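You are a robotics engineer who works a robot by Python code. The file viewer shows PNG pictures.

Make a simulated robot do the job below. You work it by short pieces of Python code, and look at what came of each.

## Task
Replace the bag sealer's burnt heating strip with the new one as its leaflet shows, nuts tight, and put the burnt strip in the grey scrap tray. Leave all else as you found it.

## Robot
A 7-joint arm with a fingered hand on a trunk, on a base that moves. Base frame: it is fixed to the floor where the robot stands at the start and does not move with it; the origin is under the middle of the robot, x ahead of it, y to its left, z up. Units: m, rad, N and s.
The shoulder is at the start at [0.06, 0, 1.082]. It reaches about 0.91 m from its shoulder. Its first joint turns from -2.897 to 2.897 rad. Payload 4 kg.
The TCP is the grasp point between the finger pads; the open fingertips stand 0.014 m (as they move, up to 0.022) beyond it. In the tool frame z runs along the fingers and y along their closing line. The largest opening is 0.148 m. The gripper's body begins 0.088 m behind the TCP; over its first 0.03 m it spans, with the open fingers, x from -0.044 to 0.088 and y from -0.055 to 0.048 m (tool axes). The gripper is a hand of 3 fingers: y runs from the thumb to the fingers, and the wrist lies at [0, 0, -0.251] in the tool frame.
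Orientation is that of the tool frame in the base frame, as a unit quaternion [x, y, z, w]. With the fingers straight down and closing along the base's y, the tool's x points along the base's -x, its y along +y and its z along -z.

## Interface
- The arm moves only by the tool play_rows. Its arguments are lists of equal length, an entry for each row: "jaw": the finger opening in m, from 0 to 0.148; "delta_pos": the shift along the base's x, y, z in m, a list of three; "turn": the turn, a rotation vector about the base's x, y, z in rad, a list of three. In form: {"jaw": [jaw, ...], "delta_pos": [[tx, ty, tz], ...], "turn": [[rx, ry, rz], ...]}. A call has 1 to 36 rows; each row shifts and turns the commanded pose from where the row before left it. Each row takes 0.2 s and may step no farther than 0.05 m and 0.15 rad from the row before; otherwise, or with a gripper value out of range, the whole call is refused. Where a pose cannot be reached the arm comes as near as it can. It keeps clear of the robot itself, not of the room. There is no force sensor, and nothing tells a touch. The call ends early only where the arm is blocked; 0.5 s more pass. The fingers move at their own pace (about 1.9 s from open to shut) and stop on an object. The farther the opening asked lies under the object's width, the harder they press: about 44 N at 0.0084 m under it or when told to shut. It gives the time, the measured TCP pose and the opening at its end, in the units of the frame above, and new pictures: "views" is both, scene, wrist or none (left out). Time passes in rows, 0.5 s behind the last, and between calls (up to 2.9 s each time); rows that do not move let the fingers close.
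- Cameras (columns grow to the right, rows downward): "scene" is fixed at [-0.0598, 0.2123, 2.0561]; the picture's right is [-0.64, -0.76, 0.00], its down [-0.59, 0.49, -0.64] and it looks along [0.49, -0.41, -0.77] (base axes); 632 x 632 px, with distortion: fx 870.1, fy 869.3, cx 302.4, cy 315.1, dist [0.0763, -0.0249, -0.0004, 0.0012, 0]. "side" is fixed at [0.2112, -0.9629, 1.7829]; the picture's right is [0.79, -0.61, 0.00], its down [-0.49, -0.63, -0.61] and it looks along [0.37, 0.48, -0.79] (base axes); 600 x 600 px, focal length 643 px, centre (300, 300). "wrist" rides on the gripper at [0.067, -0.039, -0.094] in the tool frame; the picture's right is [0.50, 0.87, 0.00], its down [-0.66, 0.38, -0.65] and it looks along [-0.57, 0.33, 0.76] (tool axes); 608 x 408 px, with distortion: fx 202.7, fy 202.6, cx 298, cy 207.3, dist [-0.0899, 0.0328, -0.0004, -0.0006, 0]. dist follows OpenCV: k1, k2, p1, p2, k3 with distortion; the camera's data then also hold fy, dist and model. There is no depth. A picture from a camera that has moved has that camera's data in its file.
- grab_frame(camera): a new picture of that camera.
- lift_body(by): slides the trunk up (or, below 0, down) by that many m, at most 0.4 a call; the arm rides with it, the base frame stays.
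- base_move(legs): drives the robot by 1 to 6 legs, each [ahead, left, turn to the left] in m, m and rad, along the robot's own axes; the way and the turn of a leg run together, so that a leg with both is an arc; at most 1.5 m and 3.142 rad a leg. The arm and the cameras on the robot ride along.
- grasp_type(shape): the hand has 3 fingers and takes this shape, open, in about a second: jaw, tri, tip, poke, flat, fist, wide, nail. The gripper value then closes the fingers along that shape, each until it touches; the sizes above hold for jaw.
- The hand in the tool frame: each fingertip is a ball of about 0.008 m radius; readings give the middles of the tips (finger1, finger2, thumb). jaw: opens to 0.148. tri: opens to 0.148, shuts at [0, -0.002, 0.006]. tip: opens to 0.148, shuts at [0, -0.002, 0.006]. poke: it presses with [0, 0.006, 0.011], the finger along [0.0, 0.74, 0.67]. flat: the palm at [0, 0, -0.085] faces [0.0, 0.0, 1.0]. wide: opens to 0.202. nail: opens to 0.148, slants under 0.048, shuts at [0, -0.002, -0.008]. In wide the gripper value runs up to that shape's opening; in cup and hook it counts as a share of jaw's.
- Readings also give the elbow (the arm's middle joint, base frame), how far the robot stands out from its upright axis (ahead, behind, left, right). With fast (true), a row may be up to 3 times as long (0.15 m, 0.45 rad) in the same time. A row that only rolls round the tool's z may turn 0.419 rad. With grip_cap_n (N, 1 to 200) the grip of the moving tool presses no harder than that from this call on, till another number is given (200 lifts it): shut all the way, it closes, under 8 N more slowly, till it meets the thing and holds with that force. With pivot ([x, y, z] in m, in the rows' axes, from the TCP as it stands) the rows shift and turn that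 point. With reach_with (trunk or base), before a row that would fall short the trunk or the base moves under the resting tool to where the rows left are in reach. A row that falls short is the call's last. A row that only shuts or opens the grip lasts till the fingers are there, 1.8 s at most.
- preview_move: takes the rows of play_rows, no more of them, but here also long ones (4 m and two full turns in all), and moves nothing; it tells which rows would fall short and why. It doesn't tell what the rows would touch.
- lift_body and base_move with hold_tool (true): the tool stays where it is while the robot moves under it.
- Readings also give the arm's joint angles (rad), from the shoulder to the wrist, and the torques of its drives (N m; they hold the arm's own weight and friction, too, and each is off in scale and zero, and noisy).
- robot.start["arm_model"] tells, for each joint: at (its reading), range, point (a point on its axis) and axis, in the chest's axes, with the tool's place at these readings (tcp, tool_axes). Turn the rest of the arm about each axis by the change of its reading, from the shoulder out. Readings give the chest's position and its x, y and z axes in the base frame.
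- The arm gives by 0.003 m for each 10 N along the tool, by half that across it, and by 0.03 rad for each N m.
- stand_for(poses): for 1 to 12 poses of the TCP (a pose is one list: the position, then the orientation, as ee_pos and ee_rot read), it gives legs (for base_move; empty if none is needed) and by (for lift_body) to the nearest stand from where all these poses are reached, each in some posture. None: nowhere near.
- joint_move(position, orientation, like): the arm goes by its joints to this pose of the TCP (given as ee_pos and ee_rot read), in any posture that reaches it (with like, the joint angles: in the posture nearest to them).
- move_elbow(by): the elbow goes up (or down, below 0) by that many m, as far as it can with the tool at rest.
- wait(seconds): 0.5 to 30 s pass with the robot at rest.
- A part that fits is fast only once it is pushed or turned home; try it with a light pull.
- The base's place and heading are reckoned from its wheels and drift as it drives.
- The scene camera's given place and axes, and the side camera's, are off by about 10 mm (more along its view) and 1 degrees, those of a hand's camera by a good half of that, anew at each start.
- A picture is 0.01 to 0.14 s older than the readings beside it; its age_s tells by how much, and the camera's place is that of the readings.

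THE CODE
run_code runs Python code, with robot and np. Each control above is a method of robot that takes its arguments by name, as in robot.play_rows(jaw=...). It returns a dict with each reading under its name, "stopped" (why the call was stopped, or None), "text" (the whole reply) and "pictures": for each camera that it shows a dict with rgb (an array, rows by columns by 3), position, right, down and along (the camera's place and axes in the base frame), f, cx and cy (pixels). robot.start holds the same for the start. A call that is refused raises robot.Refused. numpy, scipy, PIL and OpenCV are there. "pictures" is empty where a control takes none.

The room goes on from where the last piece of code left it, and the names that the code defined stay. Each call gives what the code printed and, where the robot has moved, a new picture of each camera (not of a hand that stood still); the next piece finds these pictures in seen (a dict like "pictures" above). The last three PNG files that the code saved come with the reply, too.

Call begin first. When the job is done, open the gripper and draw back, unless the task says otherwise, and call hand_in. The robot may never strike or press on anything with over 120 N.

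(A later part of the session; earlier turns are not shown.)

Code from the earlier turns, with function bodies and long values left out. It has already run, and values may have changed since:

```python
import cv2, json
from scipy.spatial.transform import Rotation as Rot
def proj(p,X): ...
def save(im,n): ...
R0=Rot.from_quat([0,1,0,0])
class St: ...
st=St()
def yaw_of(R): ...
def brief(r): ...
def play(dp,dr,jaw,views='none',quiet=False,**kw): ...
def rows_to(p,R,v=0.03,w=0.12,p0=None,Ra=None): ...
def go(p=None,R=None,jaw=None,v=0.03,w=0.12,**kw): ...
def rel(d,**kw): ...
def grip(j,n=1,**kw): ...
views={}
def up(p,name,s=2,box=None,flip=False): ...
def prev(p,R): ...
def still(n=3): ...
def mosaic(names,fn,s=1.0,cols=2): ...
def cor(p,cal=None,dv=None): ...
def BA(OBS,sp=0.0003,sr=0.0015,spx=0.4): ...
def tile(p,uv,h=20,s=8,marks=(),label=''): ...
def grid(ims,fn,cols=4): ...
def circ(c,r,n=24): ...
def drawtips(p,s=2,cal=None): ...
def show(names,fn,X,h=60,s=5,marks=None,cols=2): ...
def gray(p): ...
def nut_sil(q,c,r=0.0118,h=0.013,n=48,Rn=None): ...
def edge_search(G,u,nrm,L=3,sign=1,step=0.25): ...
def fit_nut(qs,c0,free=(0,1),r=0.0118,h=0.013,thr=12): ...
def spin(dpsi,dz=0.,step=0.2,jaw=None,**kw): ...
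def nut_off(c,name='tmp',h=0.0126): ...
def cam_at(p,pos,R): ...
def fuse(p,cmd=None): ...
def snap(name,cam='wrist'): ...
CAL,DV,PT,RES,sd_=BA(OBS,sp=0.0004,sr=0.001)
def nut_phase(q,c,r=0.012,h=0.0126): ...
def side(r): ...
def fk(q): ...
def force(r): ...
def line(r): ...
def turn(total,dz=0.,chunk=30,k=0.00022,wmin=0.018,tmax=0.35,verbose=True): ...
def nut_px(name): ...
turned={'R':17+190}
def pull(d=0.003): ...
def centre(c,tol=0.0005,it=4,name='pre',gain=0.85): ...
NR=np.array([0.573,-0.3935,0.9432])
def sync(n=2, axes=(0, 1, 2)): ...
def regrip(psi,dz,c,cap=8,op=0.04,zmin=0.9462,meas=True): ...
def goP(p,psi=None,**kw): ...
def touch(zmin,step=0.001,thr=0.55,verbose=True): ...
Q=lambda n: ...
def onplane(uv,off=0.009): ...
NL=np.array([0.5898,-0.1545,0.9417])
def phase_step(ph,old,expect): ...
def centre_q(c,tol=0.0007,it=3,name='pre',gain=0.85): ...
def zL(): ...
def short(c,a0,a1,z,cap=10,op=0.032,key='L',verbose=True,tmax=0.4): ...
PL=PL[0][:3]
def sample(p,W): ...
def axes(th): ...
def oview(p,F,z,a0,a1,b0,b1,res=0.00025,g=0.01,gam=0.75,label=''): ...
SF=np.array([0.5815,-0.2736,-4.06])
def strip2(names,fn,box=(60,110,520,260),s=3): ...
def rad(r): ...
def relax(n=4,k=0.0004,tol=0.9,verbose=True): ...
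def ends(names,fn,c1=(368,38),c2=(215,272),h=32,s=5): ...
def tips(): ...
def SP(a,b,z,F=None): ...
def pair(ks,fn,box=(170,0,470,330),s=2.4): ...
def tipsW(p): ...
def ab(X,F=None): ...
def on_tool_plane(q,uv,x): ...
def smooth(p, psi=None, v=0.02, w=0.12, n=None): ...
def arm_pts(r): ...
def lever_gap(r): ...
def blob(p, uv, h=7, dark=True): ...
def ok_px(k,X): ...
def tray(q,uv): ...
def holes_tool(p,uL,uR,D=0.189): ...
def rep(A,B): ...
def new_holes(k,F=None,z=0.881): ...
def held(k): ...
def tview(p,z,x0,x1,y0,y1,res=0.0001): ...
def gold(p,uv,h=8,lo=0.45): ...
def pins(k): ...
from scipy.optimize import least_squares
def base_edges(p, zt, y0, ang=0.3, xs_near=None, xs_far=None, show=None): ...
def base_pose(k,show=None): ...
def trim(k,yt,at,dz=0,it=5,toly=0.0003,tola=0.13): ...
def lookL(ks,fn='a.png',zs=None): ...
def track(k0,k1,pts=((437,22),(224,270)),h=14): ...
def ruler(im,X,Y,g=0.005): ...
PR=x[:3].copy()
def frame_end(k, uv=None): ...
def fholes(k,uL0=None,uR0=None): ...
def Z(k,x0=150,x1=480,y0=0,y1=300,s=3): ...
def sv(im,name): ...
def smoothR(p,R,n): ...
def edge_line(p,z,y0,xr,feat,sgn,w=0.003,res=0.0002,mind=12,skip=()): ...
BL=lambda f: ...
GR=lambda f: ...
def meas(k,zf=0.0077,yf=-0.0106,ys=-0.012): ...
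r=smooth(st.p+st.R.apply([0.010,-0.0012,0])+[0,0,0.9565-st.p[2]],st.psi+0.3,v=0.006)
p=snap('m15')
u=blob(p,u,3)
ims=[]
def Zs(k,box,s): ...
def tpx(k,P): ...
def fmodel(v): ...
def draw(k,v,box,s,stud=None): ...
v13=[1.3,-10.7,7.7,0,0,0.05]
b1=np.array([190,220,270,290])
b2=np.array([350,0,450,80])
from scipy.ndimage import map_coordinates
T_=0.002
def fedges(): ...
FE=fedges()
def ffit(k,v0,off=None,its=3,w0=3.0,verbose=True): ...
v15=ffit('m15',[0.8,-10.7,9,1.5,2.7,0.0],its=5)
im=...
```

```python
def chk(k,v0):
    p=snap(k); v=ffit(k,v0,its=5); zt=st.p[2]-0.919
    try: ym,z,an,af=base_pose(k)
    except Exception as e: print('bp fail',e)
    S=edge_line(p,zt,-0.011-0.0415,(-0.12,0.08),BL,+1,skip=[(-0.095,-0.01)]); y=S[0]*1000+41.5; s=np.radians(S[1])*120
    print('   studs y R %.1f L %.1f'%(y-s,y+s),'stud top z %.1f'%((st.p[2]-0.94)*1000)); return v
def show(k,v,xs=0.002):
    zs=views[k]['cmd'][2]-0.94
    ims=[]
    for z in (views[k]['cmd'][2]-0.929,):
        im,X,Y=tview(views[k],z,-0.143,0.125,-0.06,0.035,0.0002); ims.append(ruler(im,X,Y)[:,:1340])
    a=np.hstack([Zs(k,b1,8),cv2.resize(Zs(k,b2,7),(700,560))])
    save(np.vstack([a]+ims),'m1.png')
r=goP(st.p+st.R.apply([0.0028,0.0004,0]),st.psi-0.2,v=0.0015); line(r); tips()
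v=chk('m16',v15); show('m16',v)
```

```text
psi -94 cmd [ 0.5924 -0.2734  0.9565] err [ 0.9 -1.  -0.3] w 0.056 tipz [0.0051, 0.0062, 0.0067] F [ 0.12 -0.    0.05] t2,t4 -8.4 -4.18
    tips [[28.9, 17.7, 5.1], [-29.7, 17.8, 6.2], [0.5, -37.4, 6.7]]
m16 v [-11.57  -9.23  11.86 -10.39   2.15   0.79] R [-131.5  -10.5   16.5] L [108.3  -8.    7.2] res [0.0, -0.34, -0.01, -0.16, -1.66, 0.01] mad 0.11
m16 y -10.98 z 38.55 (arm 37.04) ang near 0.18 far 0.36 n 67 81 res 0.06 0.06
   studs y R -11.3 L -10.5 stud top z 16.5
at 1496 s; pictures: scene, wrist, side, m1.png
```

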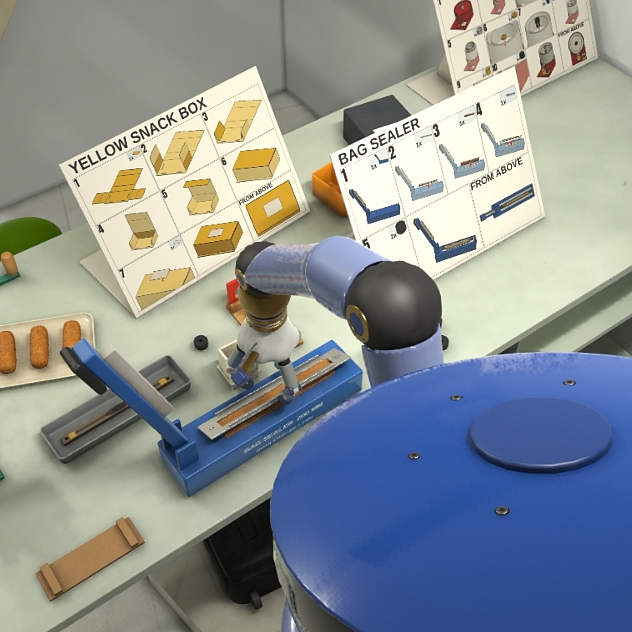

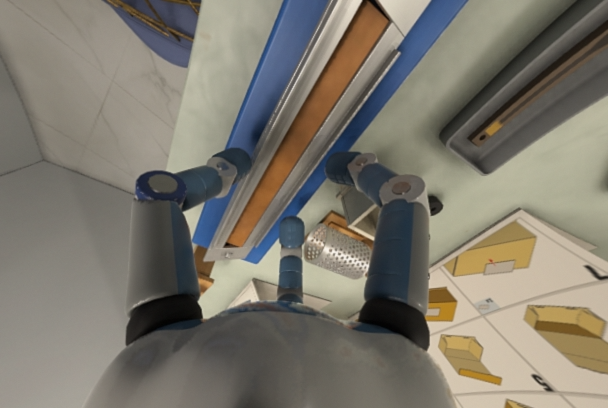

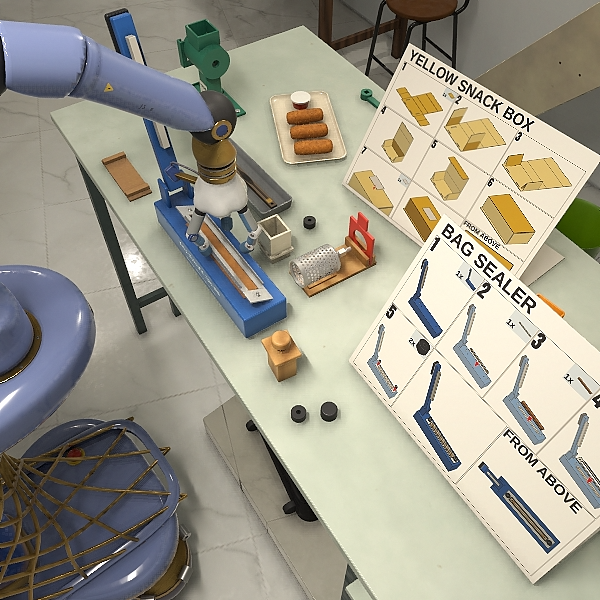

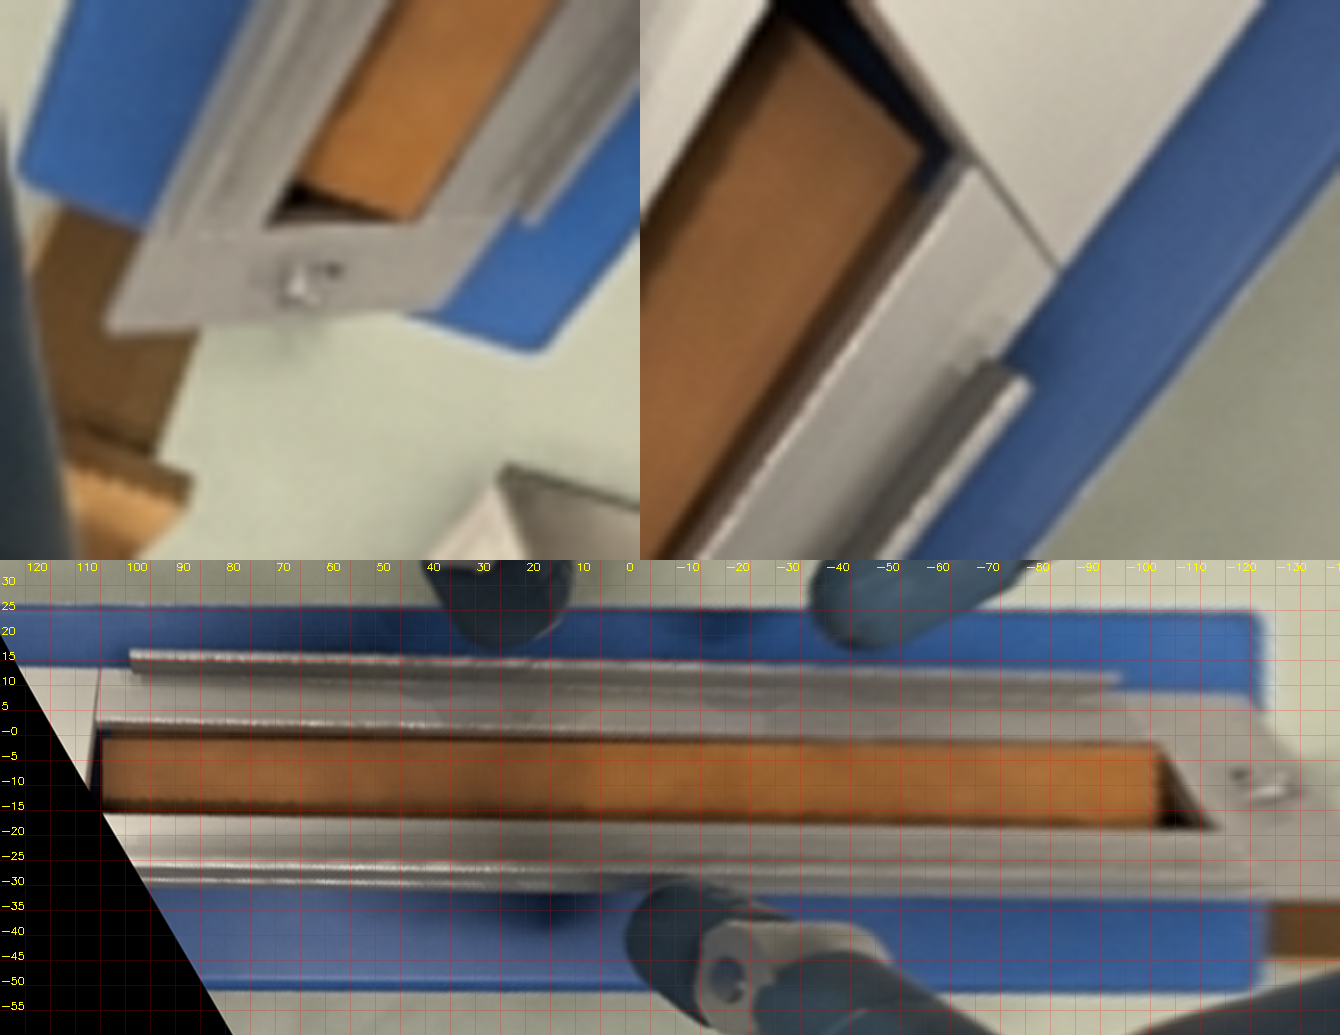

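```python
a=snap('ms','scene'); b=snap('md','side')
im=np.vstack([np.hstack([Zs('ms',(180,390,270,460),8),Zs('ms',(285,330,360,400),8)]),np.hstack([Zs('md',(165,180,255,250),8),Zs('md',(220,255,295,325),8)])])
save(im,'m1.png')
for v0 in ([0,-10,22,25,2,0.5],[0,-10,20,20,1,0.5]):
    vv=ffit('m16',v0,its=6,w0=5)
```

```text
m16 v [-0.63 -9.75 17.17 22.45  2.61  0.03] R [-120.5  -10.9   22.5] L [119.2  -8.6  11.9] res [-0.02, -0.07, -0.07, -0.97, -0.04, -0.0] mad 0.09
m16 v [-0.63 -9.75 17.17 22.45  2.61  0.03] R [-120.5  -10.9   22.5] L [119.2  -8.6  11.9] res [-0.02, -0.07, -0.07, -0.97, -0.04, -0.0] mad 0.09
at 1496 s; pictures: m1.png
```

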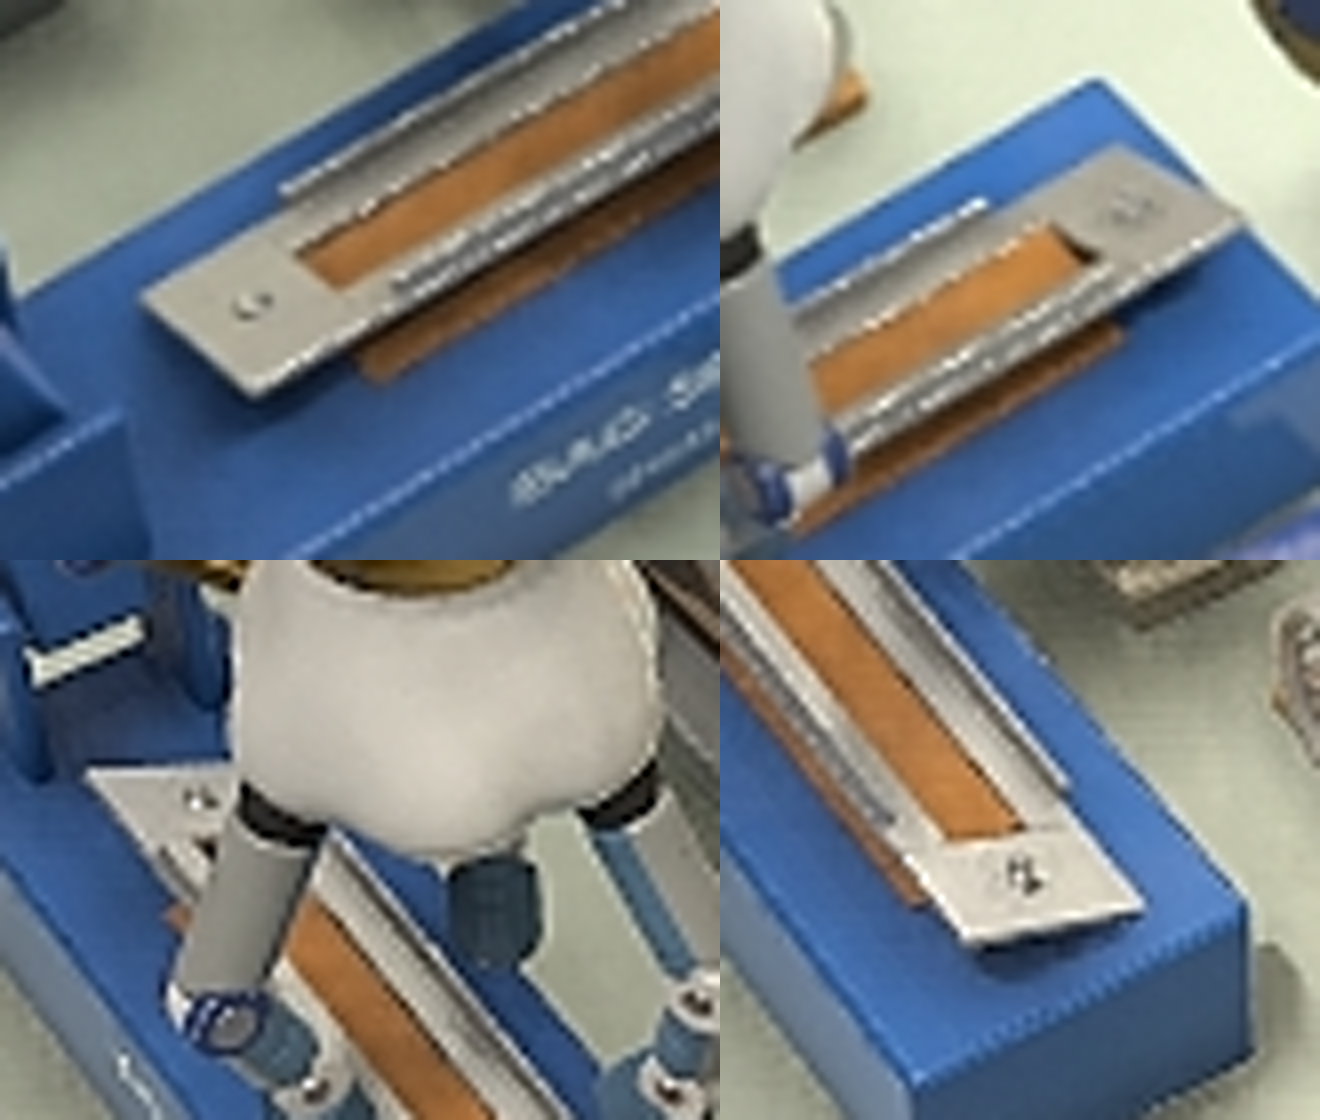

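```python
ims=[]
for i in range(3):
    r=rel([0,0,-0.003],v=0.0015,quiet=True); line(r); tips()
    snap('n%d'%i); ims.append(Zs('n%d'%i,(190,0,470,290),2))
    try: vv=ffit('n%d'%i,vv,its=6,w0=5)
    except Exception as e: print(e)
save(np.hstack(ims),'m1.png')
```

```text
psi -94 cmd [ 0.5924 -0.2734  0.9535] err [-0.7 -0.6  1.1] w 0.0571 tipz [0.0061, 0.0061, 0.0067] F [-0.21  0.19  0.02] t2,t4 -8.18 -3.94
    tips [[32.7, 17.8, 6.1], [-31.8, 19.2, 6.1], [0.5, -37.4, 6.7]]
n0 v [  1.36 -12.54  24.73  -8.61   0.19   0.14] R [-118.6  -12.8   25.1] L [121.4 -12.3  24.3] res [-0.0, -0.04, -0.0, -1.29, -0.17, -0.0] mad 0.07
psi -94 cmd [ 0.5924 -0.2734  0.9505] err [ 0.5  0.  -0.8] w 0.0571 tipz [0.0061, 0.0061, 0.0067] F [-0.23  0.09  0.02] t2,t4 -8.07 -3.86
    tips [[32.7, 17.8, 6.1], [-31.8, 19.2, 6.1], [0.5, -37.4, 6.7]]
n1 v [ -0.62 -12.63  22.    -8.63   0.52   0.14] R [-120.6  -12.8   23.1] L [119.4 -12.4  20.9] res [0.01, -0.05, 0.02, -1.17, -0.71, 0.03] mad 0.09
psi -94 cmd [ 0.5924 -0.2734  0.9475] err [ 0.1  0.7 -0.3] w 0.0571 tipz [0.0061, 0.0061, 0.0067] F [-0.22  0.14  0.02] t2,t4 -8.07 -3.8
    tips [[32.7, 17.8, 6.1], [-31.8, 19.2, 6.1], [0.5, -37.4, 6.7]]
n2 v [ -0.69 -12.66  19.16  -8.6    0.37   0.14] R [-120.7  -12.9   19.9] L [119.3 -12.4  18.4] res [0.02, -0.07, 0.03, -1.25, -0.18, 0.02] mad 0.08
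at 1498 s; pictures: scene, wrist, side, m1.png
```

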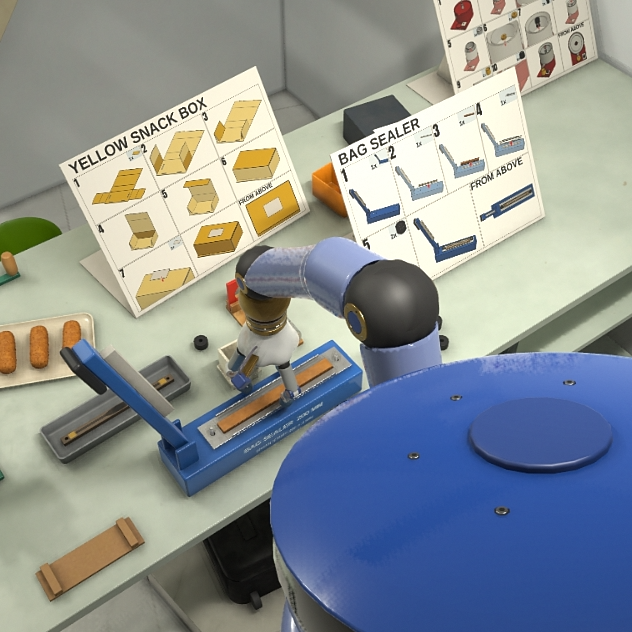

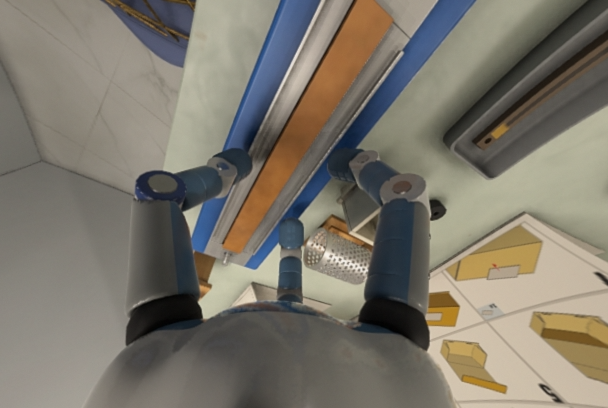

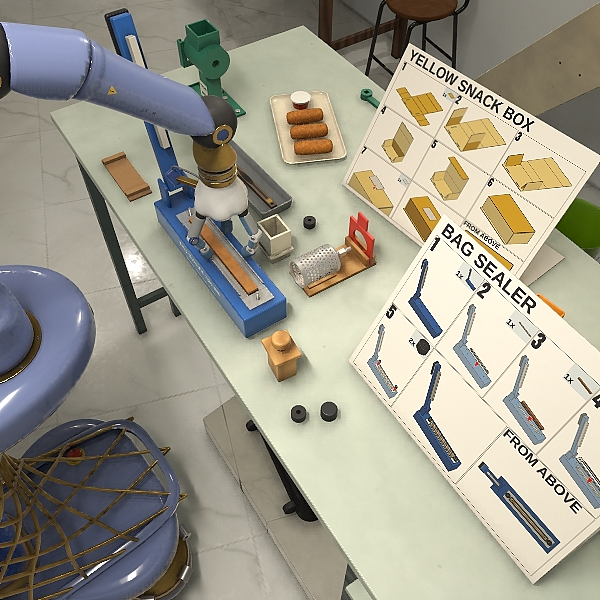

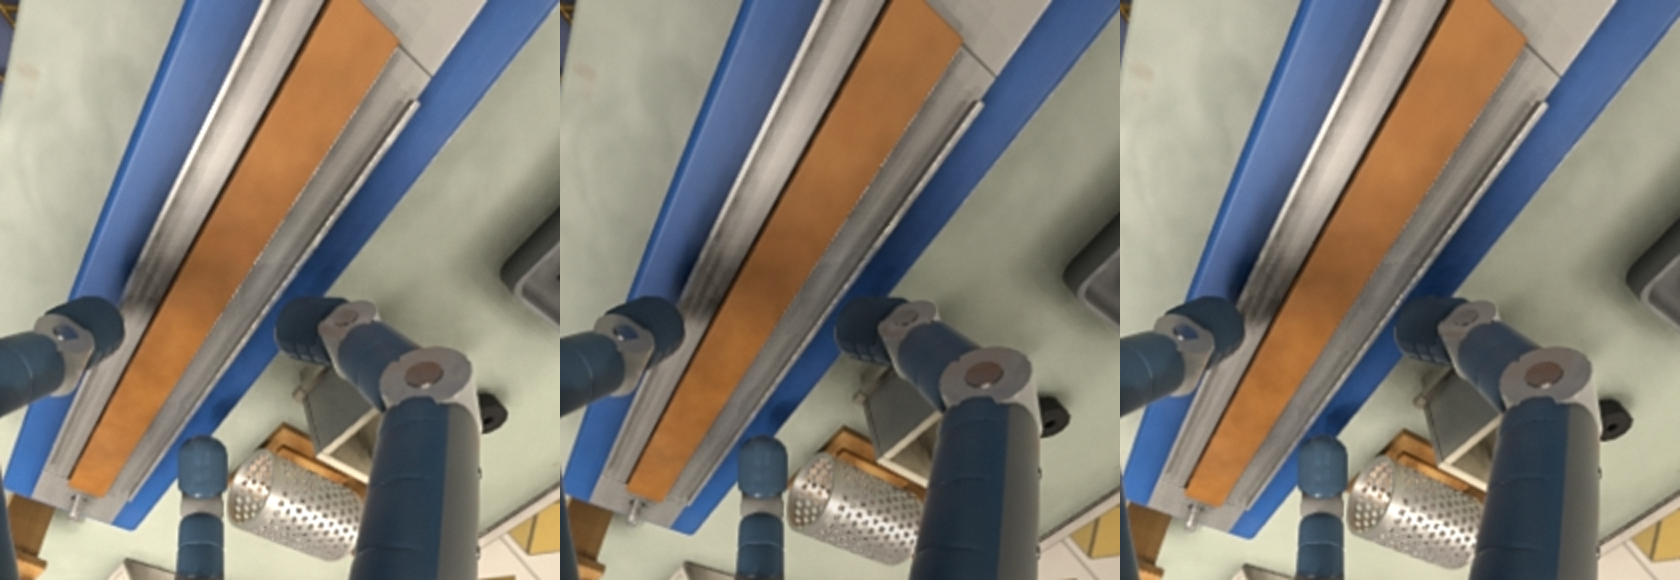

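```python
r=rel([0,0,0.02],v=0.01,quiet=True); r=grip(0.07,1,quiet=True)
for k in ['f1','fg1','fl0']:
    print(k,views[k]['ee_pos'],views[k]['ee_R'].as_quat(),views[k].get('cmd'))
print([k for k in views if not k[0] in 'mn'][:80])
snap('n3'); a=snap('ms','scene'); b=snap('md','side')
im=np.vstack([np.hstack([Zs('ms',(180,390,270,460),8),Zs('ms',(285,330,360,400),8)]),np.hstack([Zs('md',(165,180,255,250),8),Zs('md',(220,255,295,325),8)])])
save(im,'m1.png')
```

```text
f1 [ 0.6005 -0.2735  0.9896] [-0.2602 -0.9656  0.0001  0.0014] [ 0.6005 -0.2735  0.9895]
fg1 [ 0.5689 -0.3014  0.9348] [ 0.6818 -0.7315  0.0007 -0.0002] [ 0.5695 -0.3006  0.9344]
fl0 [ 0.5682 -0.3004  0.9417] [ 0.6815 -0.7318  0.0001  0.0004] [ 0.5686 -0.3003  0.9419]
['v1', 'leaf1', 'c1', 'c2', 'c3', 'c4', 'c5', 'c6', 'c7', 't1', 't2', 't3', 't4', 't5', 'g148', 'g60', 'g24', 'g0', 'tri70', 'tri47', 'tri30', 'tri12', 'tip70', 'tip47', 'tip30', 'tip12', 'tab0', 'u0', 'u1', 'r0', 'r1', 'tmp', 'p0', 'p1', 'pre', 'sync', 'ha', 'hb', 'liftR', 'parkR', 'L0', 'u2', 'top0', 'top1', 'liftL', 'pk', 'parkL', 'f1', 'f2', 'fg0', 'fg1', 'fg2', 'fl0', 'fl1', 'fl2', 'fl3', 'fl4', 'fl5', 'fp0', 'fp1', 'fp2', 'fp3', 'fp4', 'fp5', 'fv0', 'fv1', 'fv2', 'fv3', 'fv4', 'k1', 'k2', 'k3', 'k4', 'k5', 'k6', 'cg0', 'cg1', 'cg2', 'cg3', 'cg4']
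at 1500 s; pictures: scene, wrist, side, m1.png
```

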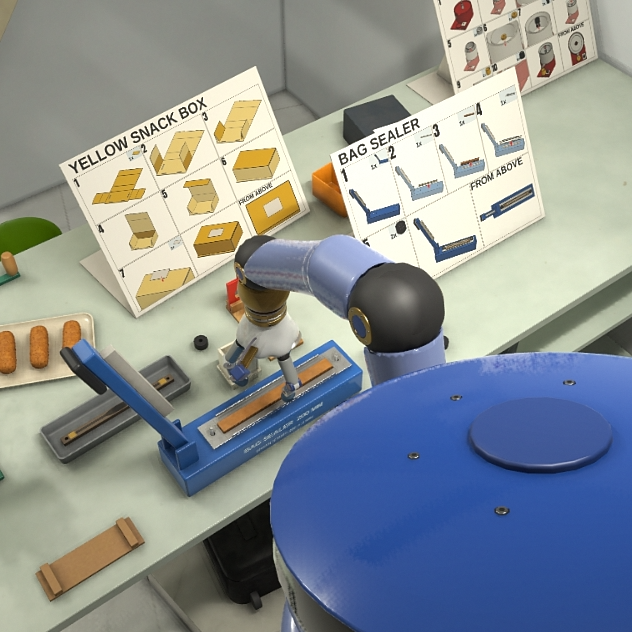

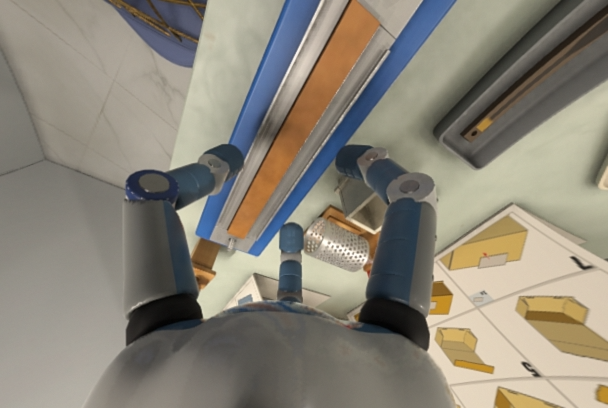

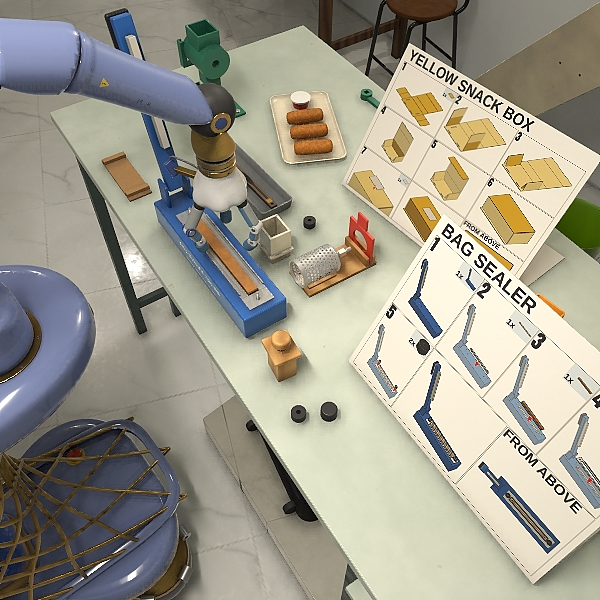

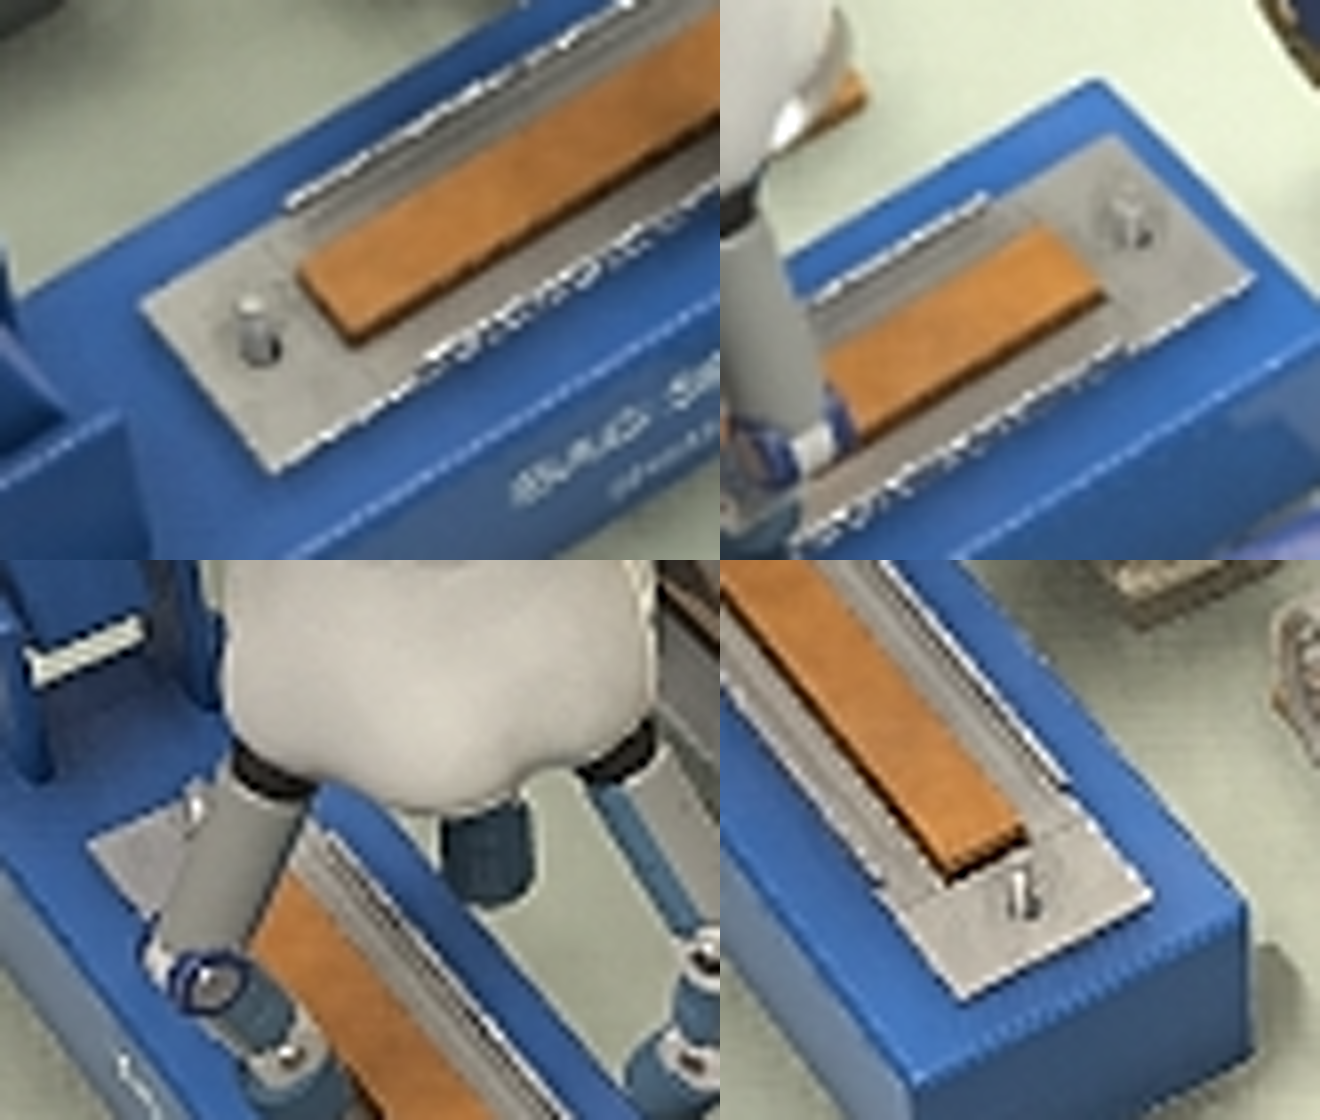

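```python
r=goP([0.6005,-0.2735,0.9895],-30.15); r=still(1); print(sync(2)); r=goP([0.6005,-0.2735,0.9895]); p=snap('n4')
ims=[oview(views[k],SF,0.9235,-0.15,0.15,-0.05,0.05,0.00025,label=k) for k in ('f1','n4')]
save(np.vstack(ims),'m1.png')
save(np.hstack([Zs(k,(130,0,480,300),2) for k in ('f1','n4')]),'m2.png')
```

```text
[ 0.0012 -0.0002  0.0003]
at 1504 s; pictures: scene, wrist, side, m1.png, m2.png
```

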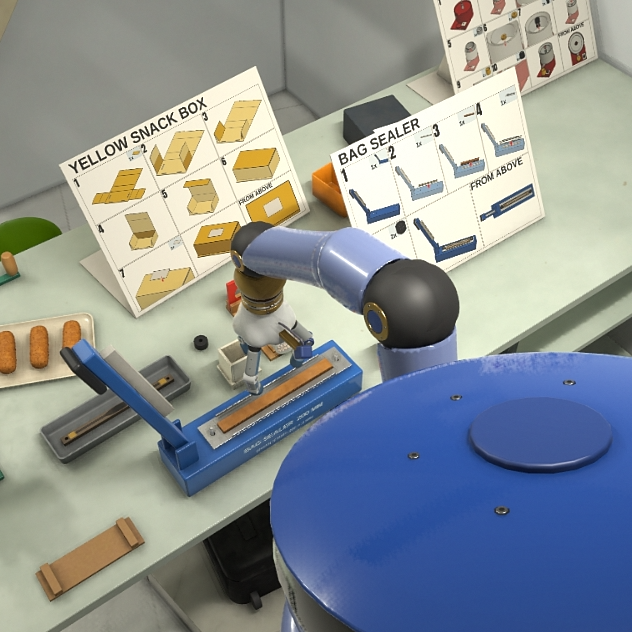

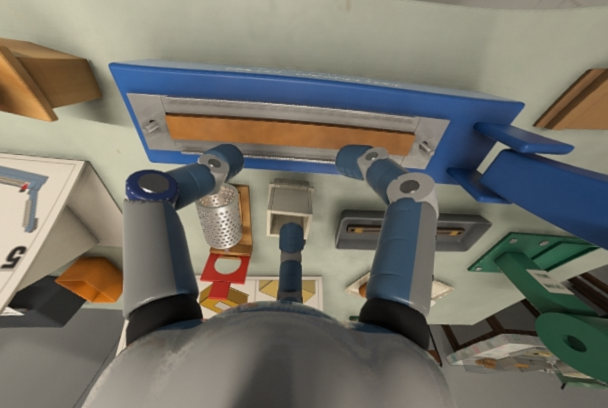

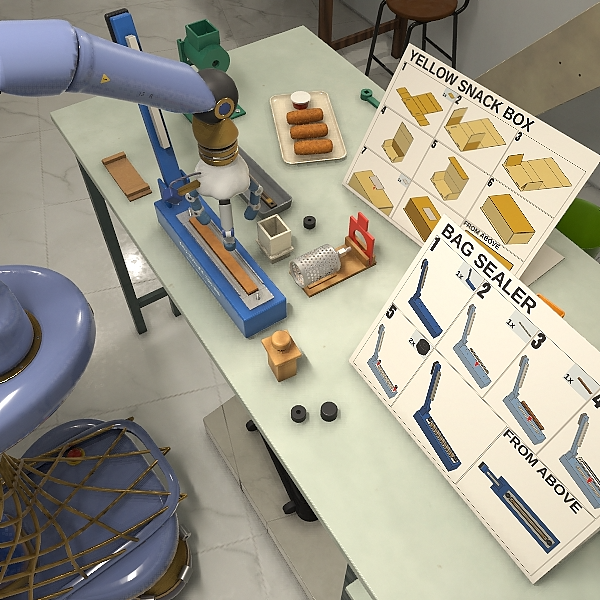

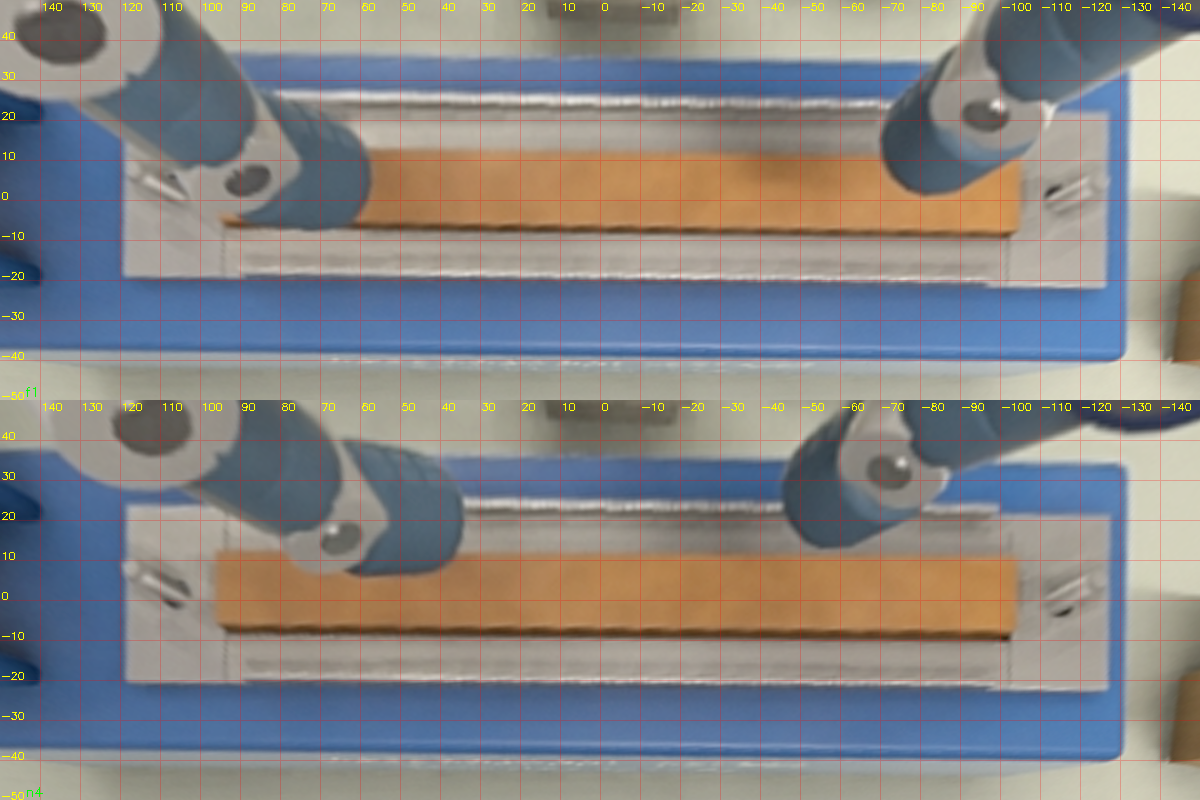

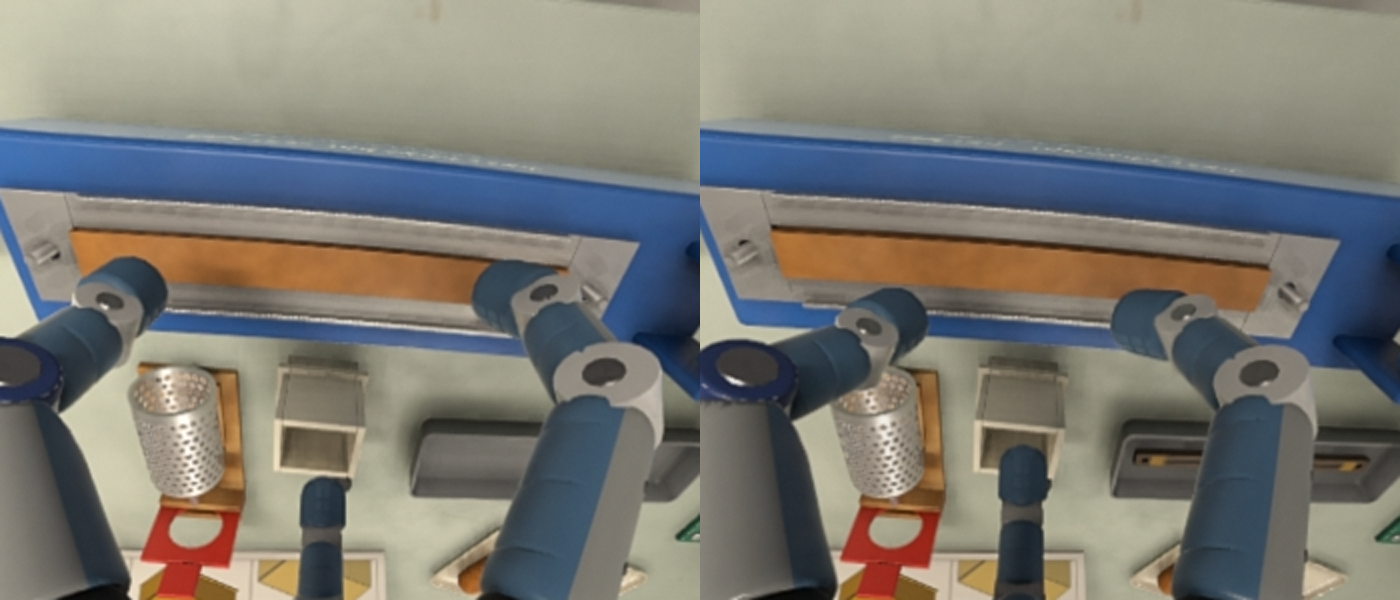

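```python
print(NR,NL,PR,PL,CAL,turned)
for k in ['liftR','liftL','parkR','parkL','ha','hb','top0','top1','L0']: print(k,views[k]['ee_pos'],views[k]['ee_R'].as_quat(),views[k].get('cmd'),views[k].get('tips'))
```

```text
[ 0.5732 -0.3939  0.9467] [ 0.59   -0.1538  0.9465] [ 0.5096 -0.5833  0.8765] [ 0.7845 -0.2663  0.8775] [ 0.0056  0.0061 -0.0135  0.0049  0.0014 -0.0087] {'R': 1497, 'L': np.float64(1473.0000000000002)}
liftR [ 0.5729 -0.3929  0.9717] [-0.2157  0.9765 -0.0008 -0.0014] [ 0.5723 -0.393   0.9722] [[0.0143, 0.0084, 0.0058], [-0.0144, 0.0089, 0.0061], [0.0004, -0.0167, 0.0049]]
liftL [ 0.5913 -0.153   0.9724] [-0.0696  0.9976 -0.0022 -0.0001] [ 0.5909 -0.1534  0.9725] [[0.0155, 0.0084, 0.0057], [-0.0169, 0.0087, 0.0068], [0.0005, -0.0182, 0.0052]]
parkR [ 0.5648 -0.6846  0.8995] [-0.2592 -0.9658 -0.0001 -0.0002] [ 0.565 -0.685  0.9  ] [[0.0246, 0.0136, 0.0062], [-0.0238, 0.0139, 0.0068], [-0.0004, -0.0276, 0.0058]]
parkL [ 0.7849 -0.2656  0.8997] [-0.2603 -0.9655 -0.0001  0.0014] [ 0.785 -0.266  0.9  ] [[0.0227, 0.0125, 0.0048], [-0.0229, 0.0135, 0.0063], [0.0, -0.0273, 0.0063]]
ha [ 0.5744 -0.3926  0.9672] [-0.2165  0.9763 -0.0032 -0.002 ] [ 0.5731 -0.3935  0.9671] [[0.0248, 0.0138, 0.0056], [-0.0249, 0.0144, 0.0062], [-0.0002, -0.0278, 0.0053]]
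hb [ 0.5739 -0.3933  0.9682] [ 0.9067 -0.4217  0.0028 -0.0015] [ 0.5731 -0.3935  0.9681] [[0.0248, 0.0138, 0.0056], [-0.0249, 0.0144, 0.0062], [-0.0002, -0.0278, 0.0053]]
top0 [ 0.5895 -0.153   0.9579] [-0.034  -0.9994  0.      0.0008] [ 0.5891 -0.1539  0.956 ] [[0.0053, 0.0027, 0.0074], [-0.0053, 0.0025, 0.0064], [-0.0002, -0.0058, 0.0055]]
top1 [ 0.591  -0.1523  0.9577] [ 0.5798 -0.8148  0.0031 -0.0016] [ 0.5901 -0.1533  0.955 ] [[0.0052, 0.0024, 0.0052], [-0.0054, 0.0015, 0.0058], [-0.0002, -0.0058, 0.0055]]
L0 [ 0.5868 -0.1899  0.9743] [-0.0015 -1.      0.0001  0.0012] [ 0.5868 -0.1899  0.9742] [[0.0246, 0.0136, 0.0062], [-0.0238, 0.0139, 0.0068], [-0.0004, -0.0276, 0.0058]]
at 1504 s; pictures: none, as the robot has not moved
```

```python
r=goP([0.56,-0.45,0.995],-20,jaw=0.04); r=goP([PR[0],PR[1],0.985],-8); r=goP([PR[0],PR[1],0.90],v=0.015); print(sync(2))
p=snap('a0'); x,m,n=fit_nut([cor(p)],PR,r=0.012,h=0.0126); print(x,m,n); line(st.r)
save(Z('a0',180,420,80,280,4),'m1.png')
```

```text
[-0.0009  0.0005 -0.0016]
[ 0.5098 -0.583   0.8765  0.012   0.0126] 0.10759606899314128 50
psi -8 cmd [ 0.5087 -0.5829  0.8984] err [0.3 0.8 0.4] w 0.0386 tipz [0.0062, 0.0058, 0.0063] F [-0.11  0.23 -0.  ] t2,t4 -11.23 -3.95
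at 1510 s; pictures: scene, wrist, side, m1.png
```

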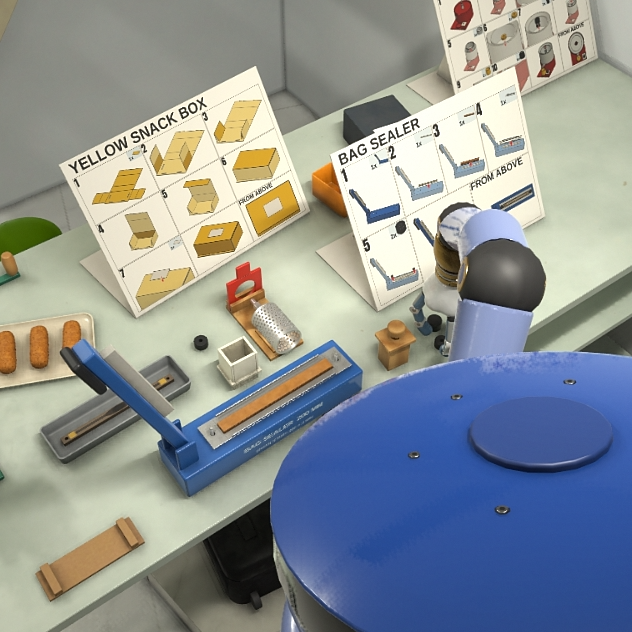

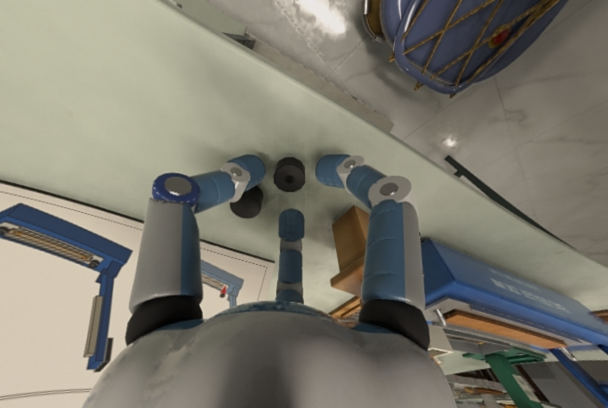

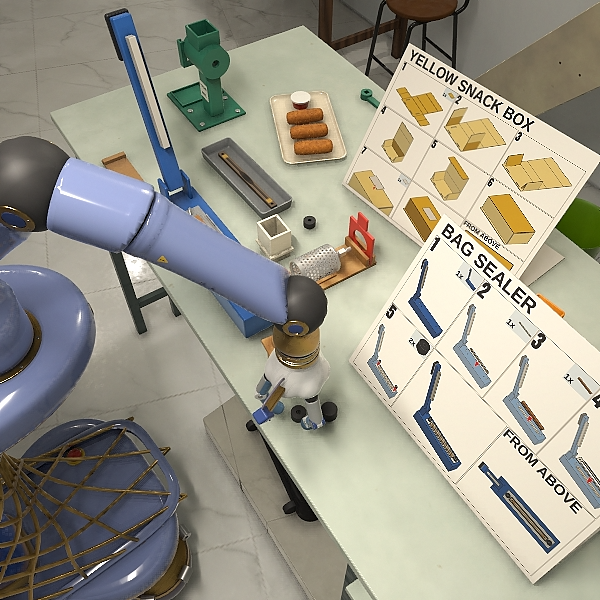

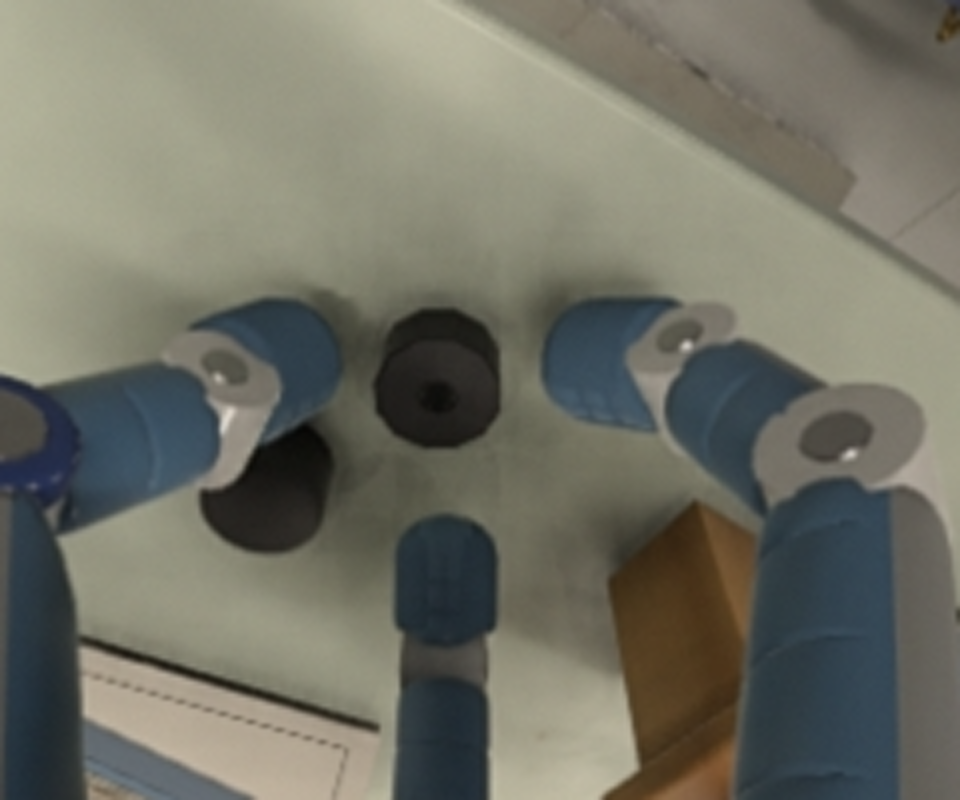

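```python
c=PR.copy(); c[:2]=x[:2]
print(nut_phase(cor(p),c))
goP([c[0],c[1],0.8795],v=0.006); centre(c)
grip(0.0,1,quiet=True,grip_cap_n=8); line(st.r); tips()
print(nut_px('a1'))
rel([0,0,0.008],v=0.004,quiet=True); line(st.r); print(nut_px('a2'))
for k in ['liftR','liftL']:
    q=cor(cam_at(views[k],np.zeros(3),R0)); xx,m,n=fit_nut([q],np.array([0,0,-0.004]),r=0.012,h=0.0126); print(k,proj(q,xx[:3])[0],xx[:2]*1000,n)
save(np.hstack([Z(k,240,340,140,240,6) for k in ('a2','liftR')]),'m1.png')
```

```text
(np.float64(7.4), np.float64(0.17))
  centred: off [ 0.16 -0.08] nut [ 0.5116 -0.583   0.8765] cmd [ 0.5111 -0.5831  0.8795]
psi -8 cmd [ 0.5111 -0.5831  0.8795] err [ 0.7 -0.8  0.4] w 0.0206 tipz [0.0067, 0.006, 0.0061] F [0.16 0.18 0.01] t2,t4 -11.11 -3.91
    tips [[15.5, 9.2, 6.7], [-15.0, 8.3, 6.0], [-0.1, -18.4, 6.1]]
(array([289.175 , 192.5283]), array([0.9263, 0.023 ]), 39)
psi -8 cmd [ 0.5111 -0.5831  0.8875] err [ 0.5 -0.4 -0.1] w 0.0206 tipz [0.0067, 0.006, 0.0061] F [ 0.22 -0.16 -0.01] t2,t4 -10.94 -4.28
(array([289.1495, 192.5756]), array([0.9704, 0.0273]), 40)
liftR [290.1626 194.0275] [1.7018 1.225 ] 44
liftL [289.2826 192.4569] [0.8357 0.0572] 37
at 1514 s; pictures: scene, wrist, side, m1.png
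```

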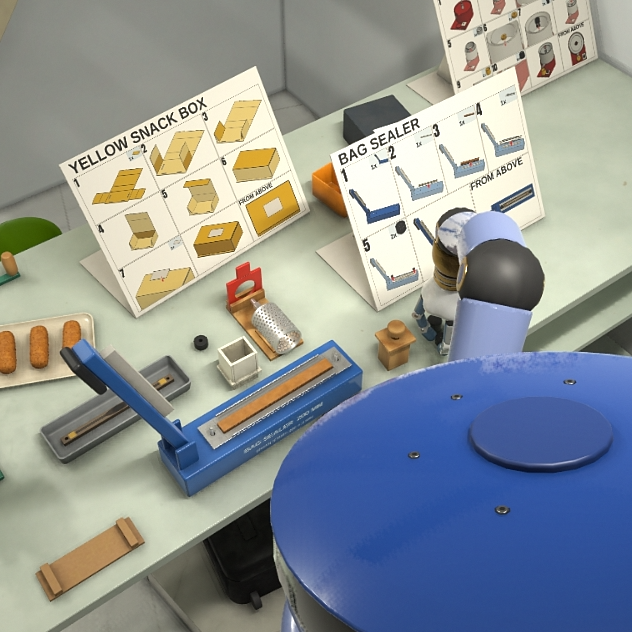

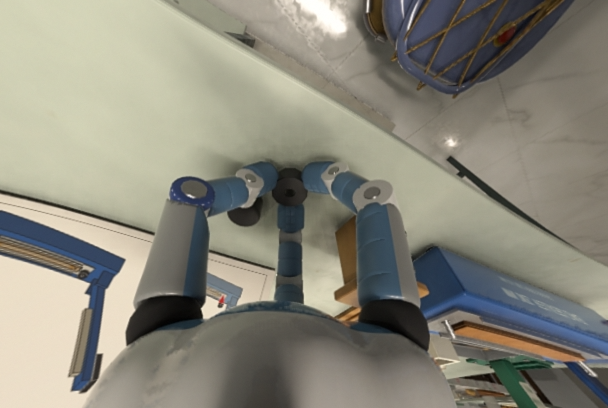

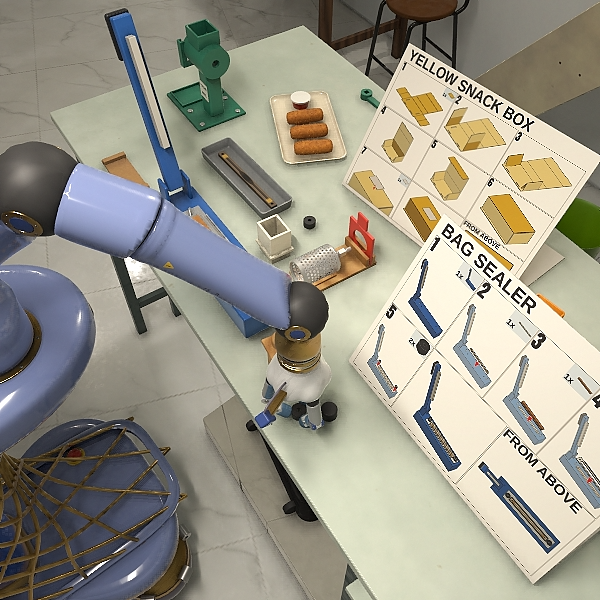

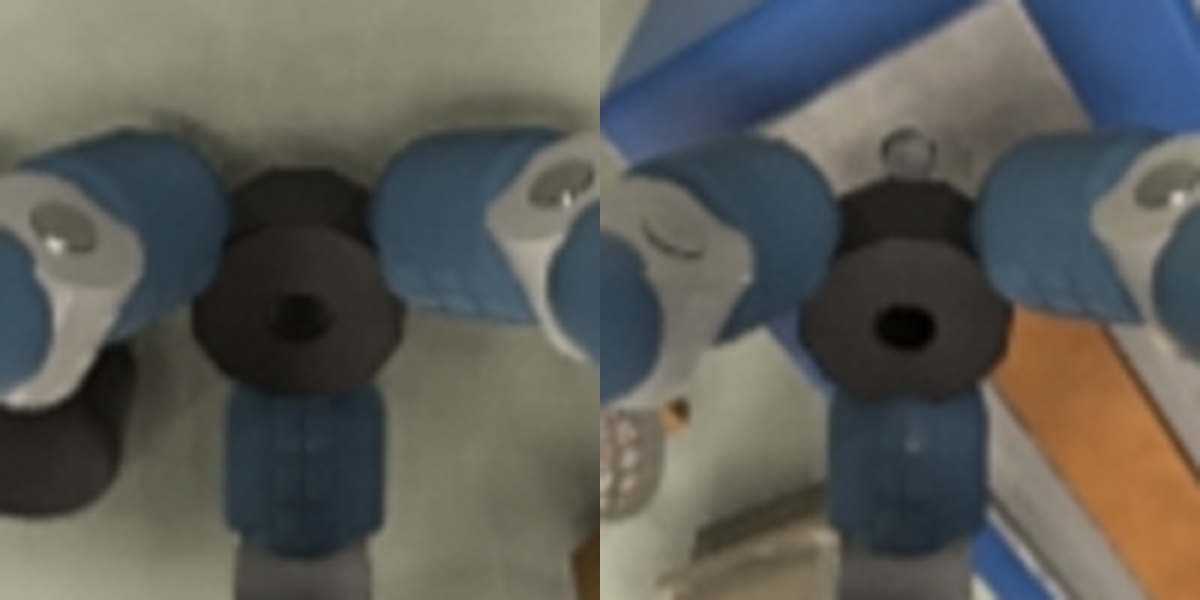

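```python
smooth([0.505,-0.583,0.985],-8,v=0.025); smooth([0.5729,-0.3932,0.985],25,v=0.03); goP([0.5729,-0.3932,0.972],v=0.007); print(sync(3)); goP([0.5729,-0.3932,0.972]); line(st.r)
print(nut_px('a3'))
save(np.hstack([Z(k,240,340,120,240,6) for k in ('a3','liftR')]),'m1.png')
def stud_overlay(k,S,box=(255,135,325,215),s=10):
    im=Zs(k,np.array(box),s).copy(); q=cor(views[k]); t=np.linspace(0,2*np.pi,40)
    for z in (0.9235,0.94):
        uv=proj(q,np.c_[S[0]+0.003*np.cos(t),S[1]+0.003*np.sin(t),0*t+z]); pts=(uv-box[:2]+0.5)*s-0.5
        cv2.polylines(im,[np.round(pts*16).astype(np.int32)],False,(0,255,0),1,cv2.LINE_AA,4)
    return im
save(np.hstack([stud_overlay(k,NR) for k in ('a3','liftR')]),'m2.png')
```

```text
[-0.0013 -0.0004  0.    ]
psi 25 cmd [ 0.5729 -0.3932  0.972 ] err [ 0.9 -0.5 -0.4] w 0.0204 tipz [0.0063, 0.0064, 0.0061] F [-0.26  0.22 -0.  ] t2,t4 -8.46 -4.1
(array([288.8859, 192.8384]), array([ 1.2582, -0.0206]), 45)
at 1521 s; pictures: scene, wrist, side, m1.png, m2.png
```

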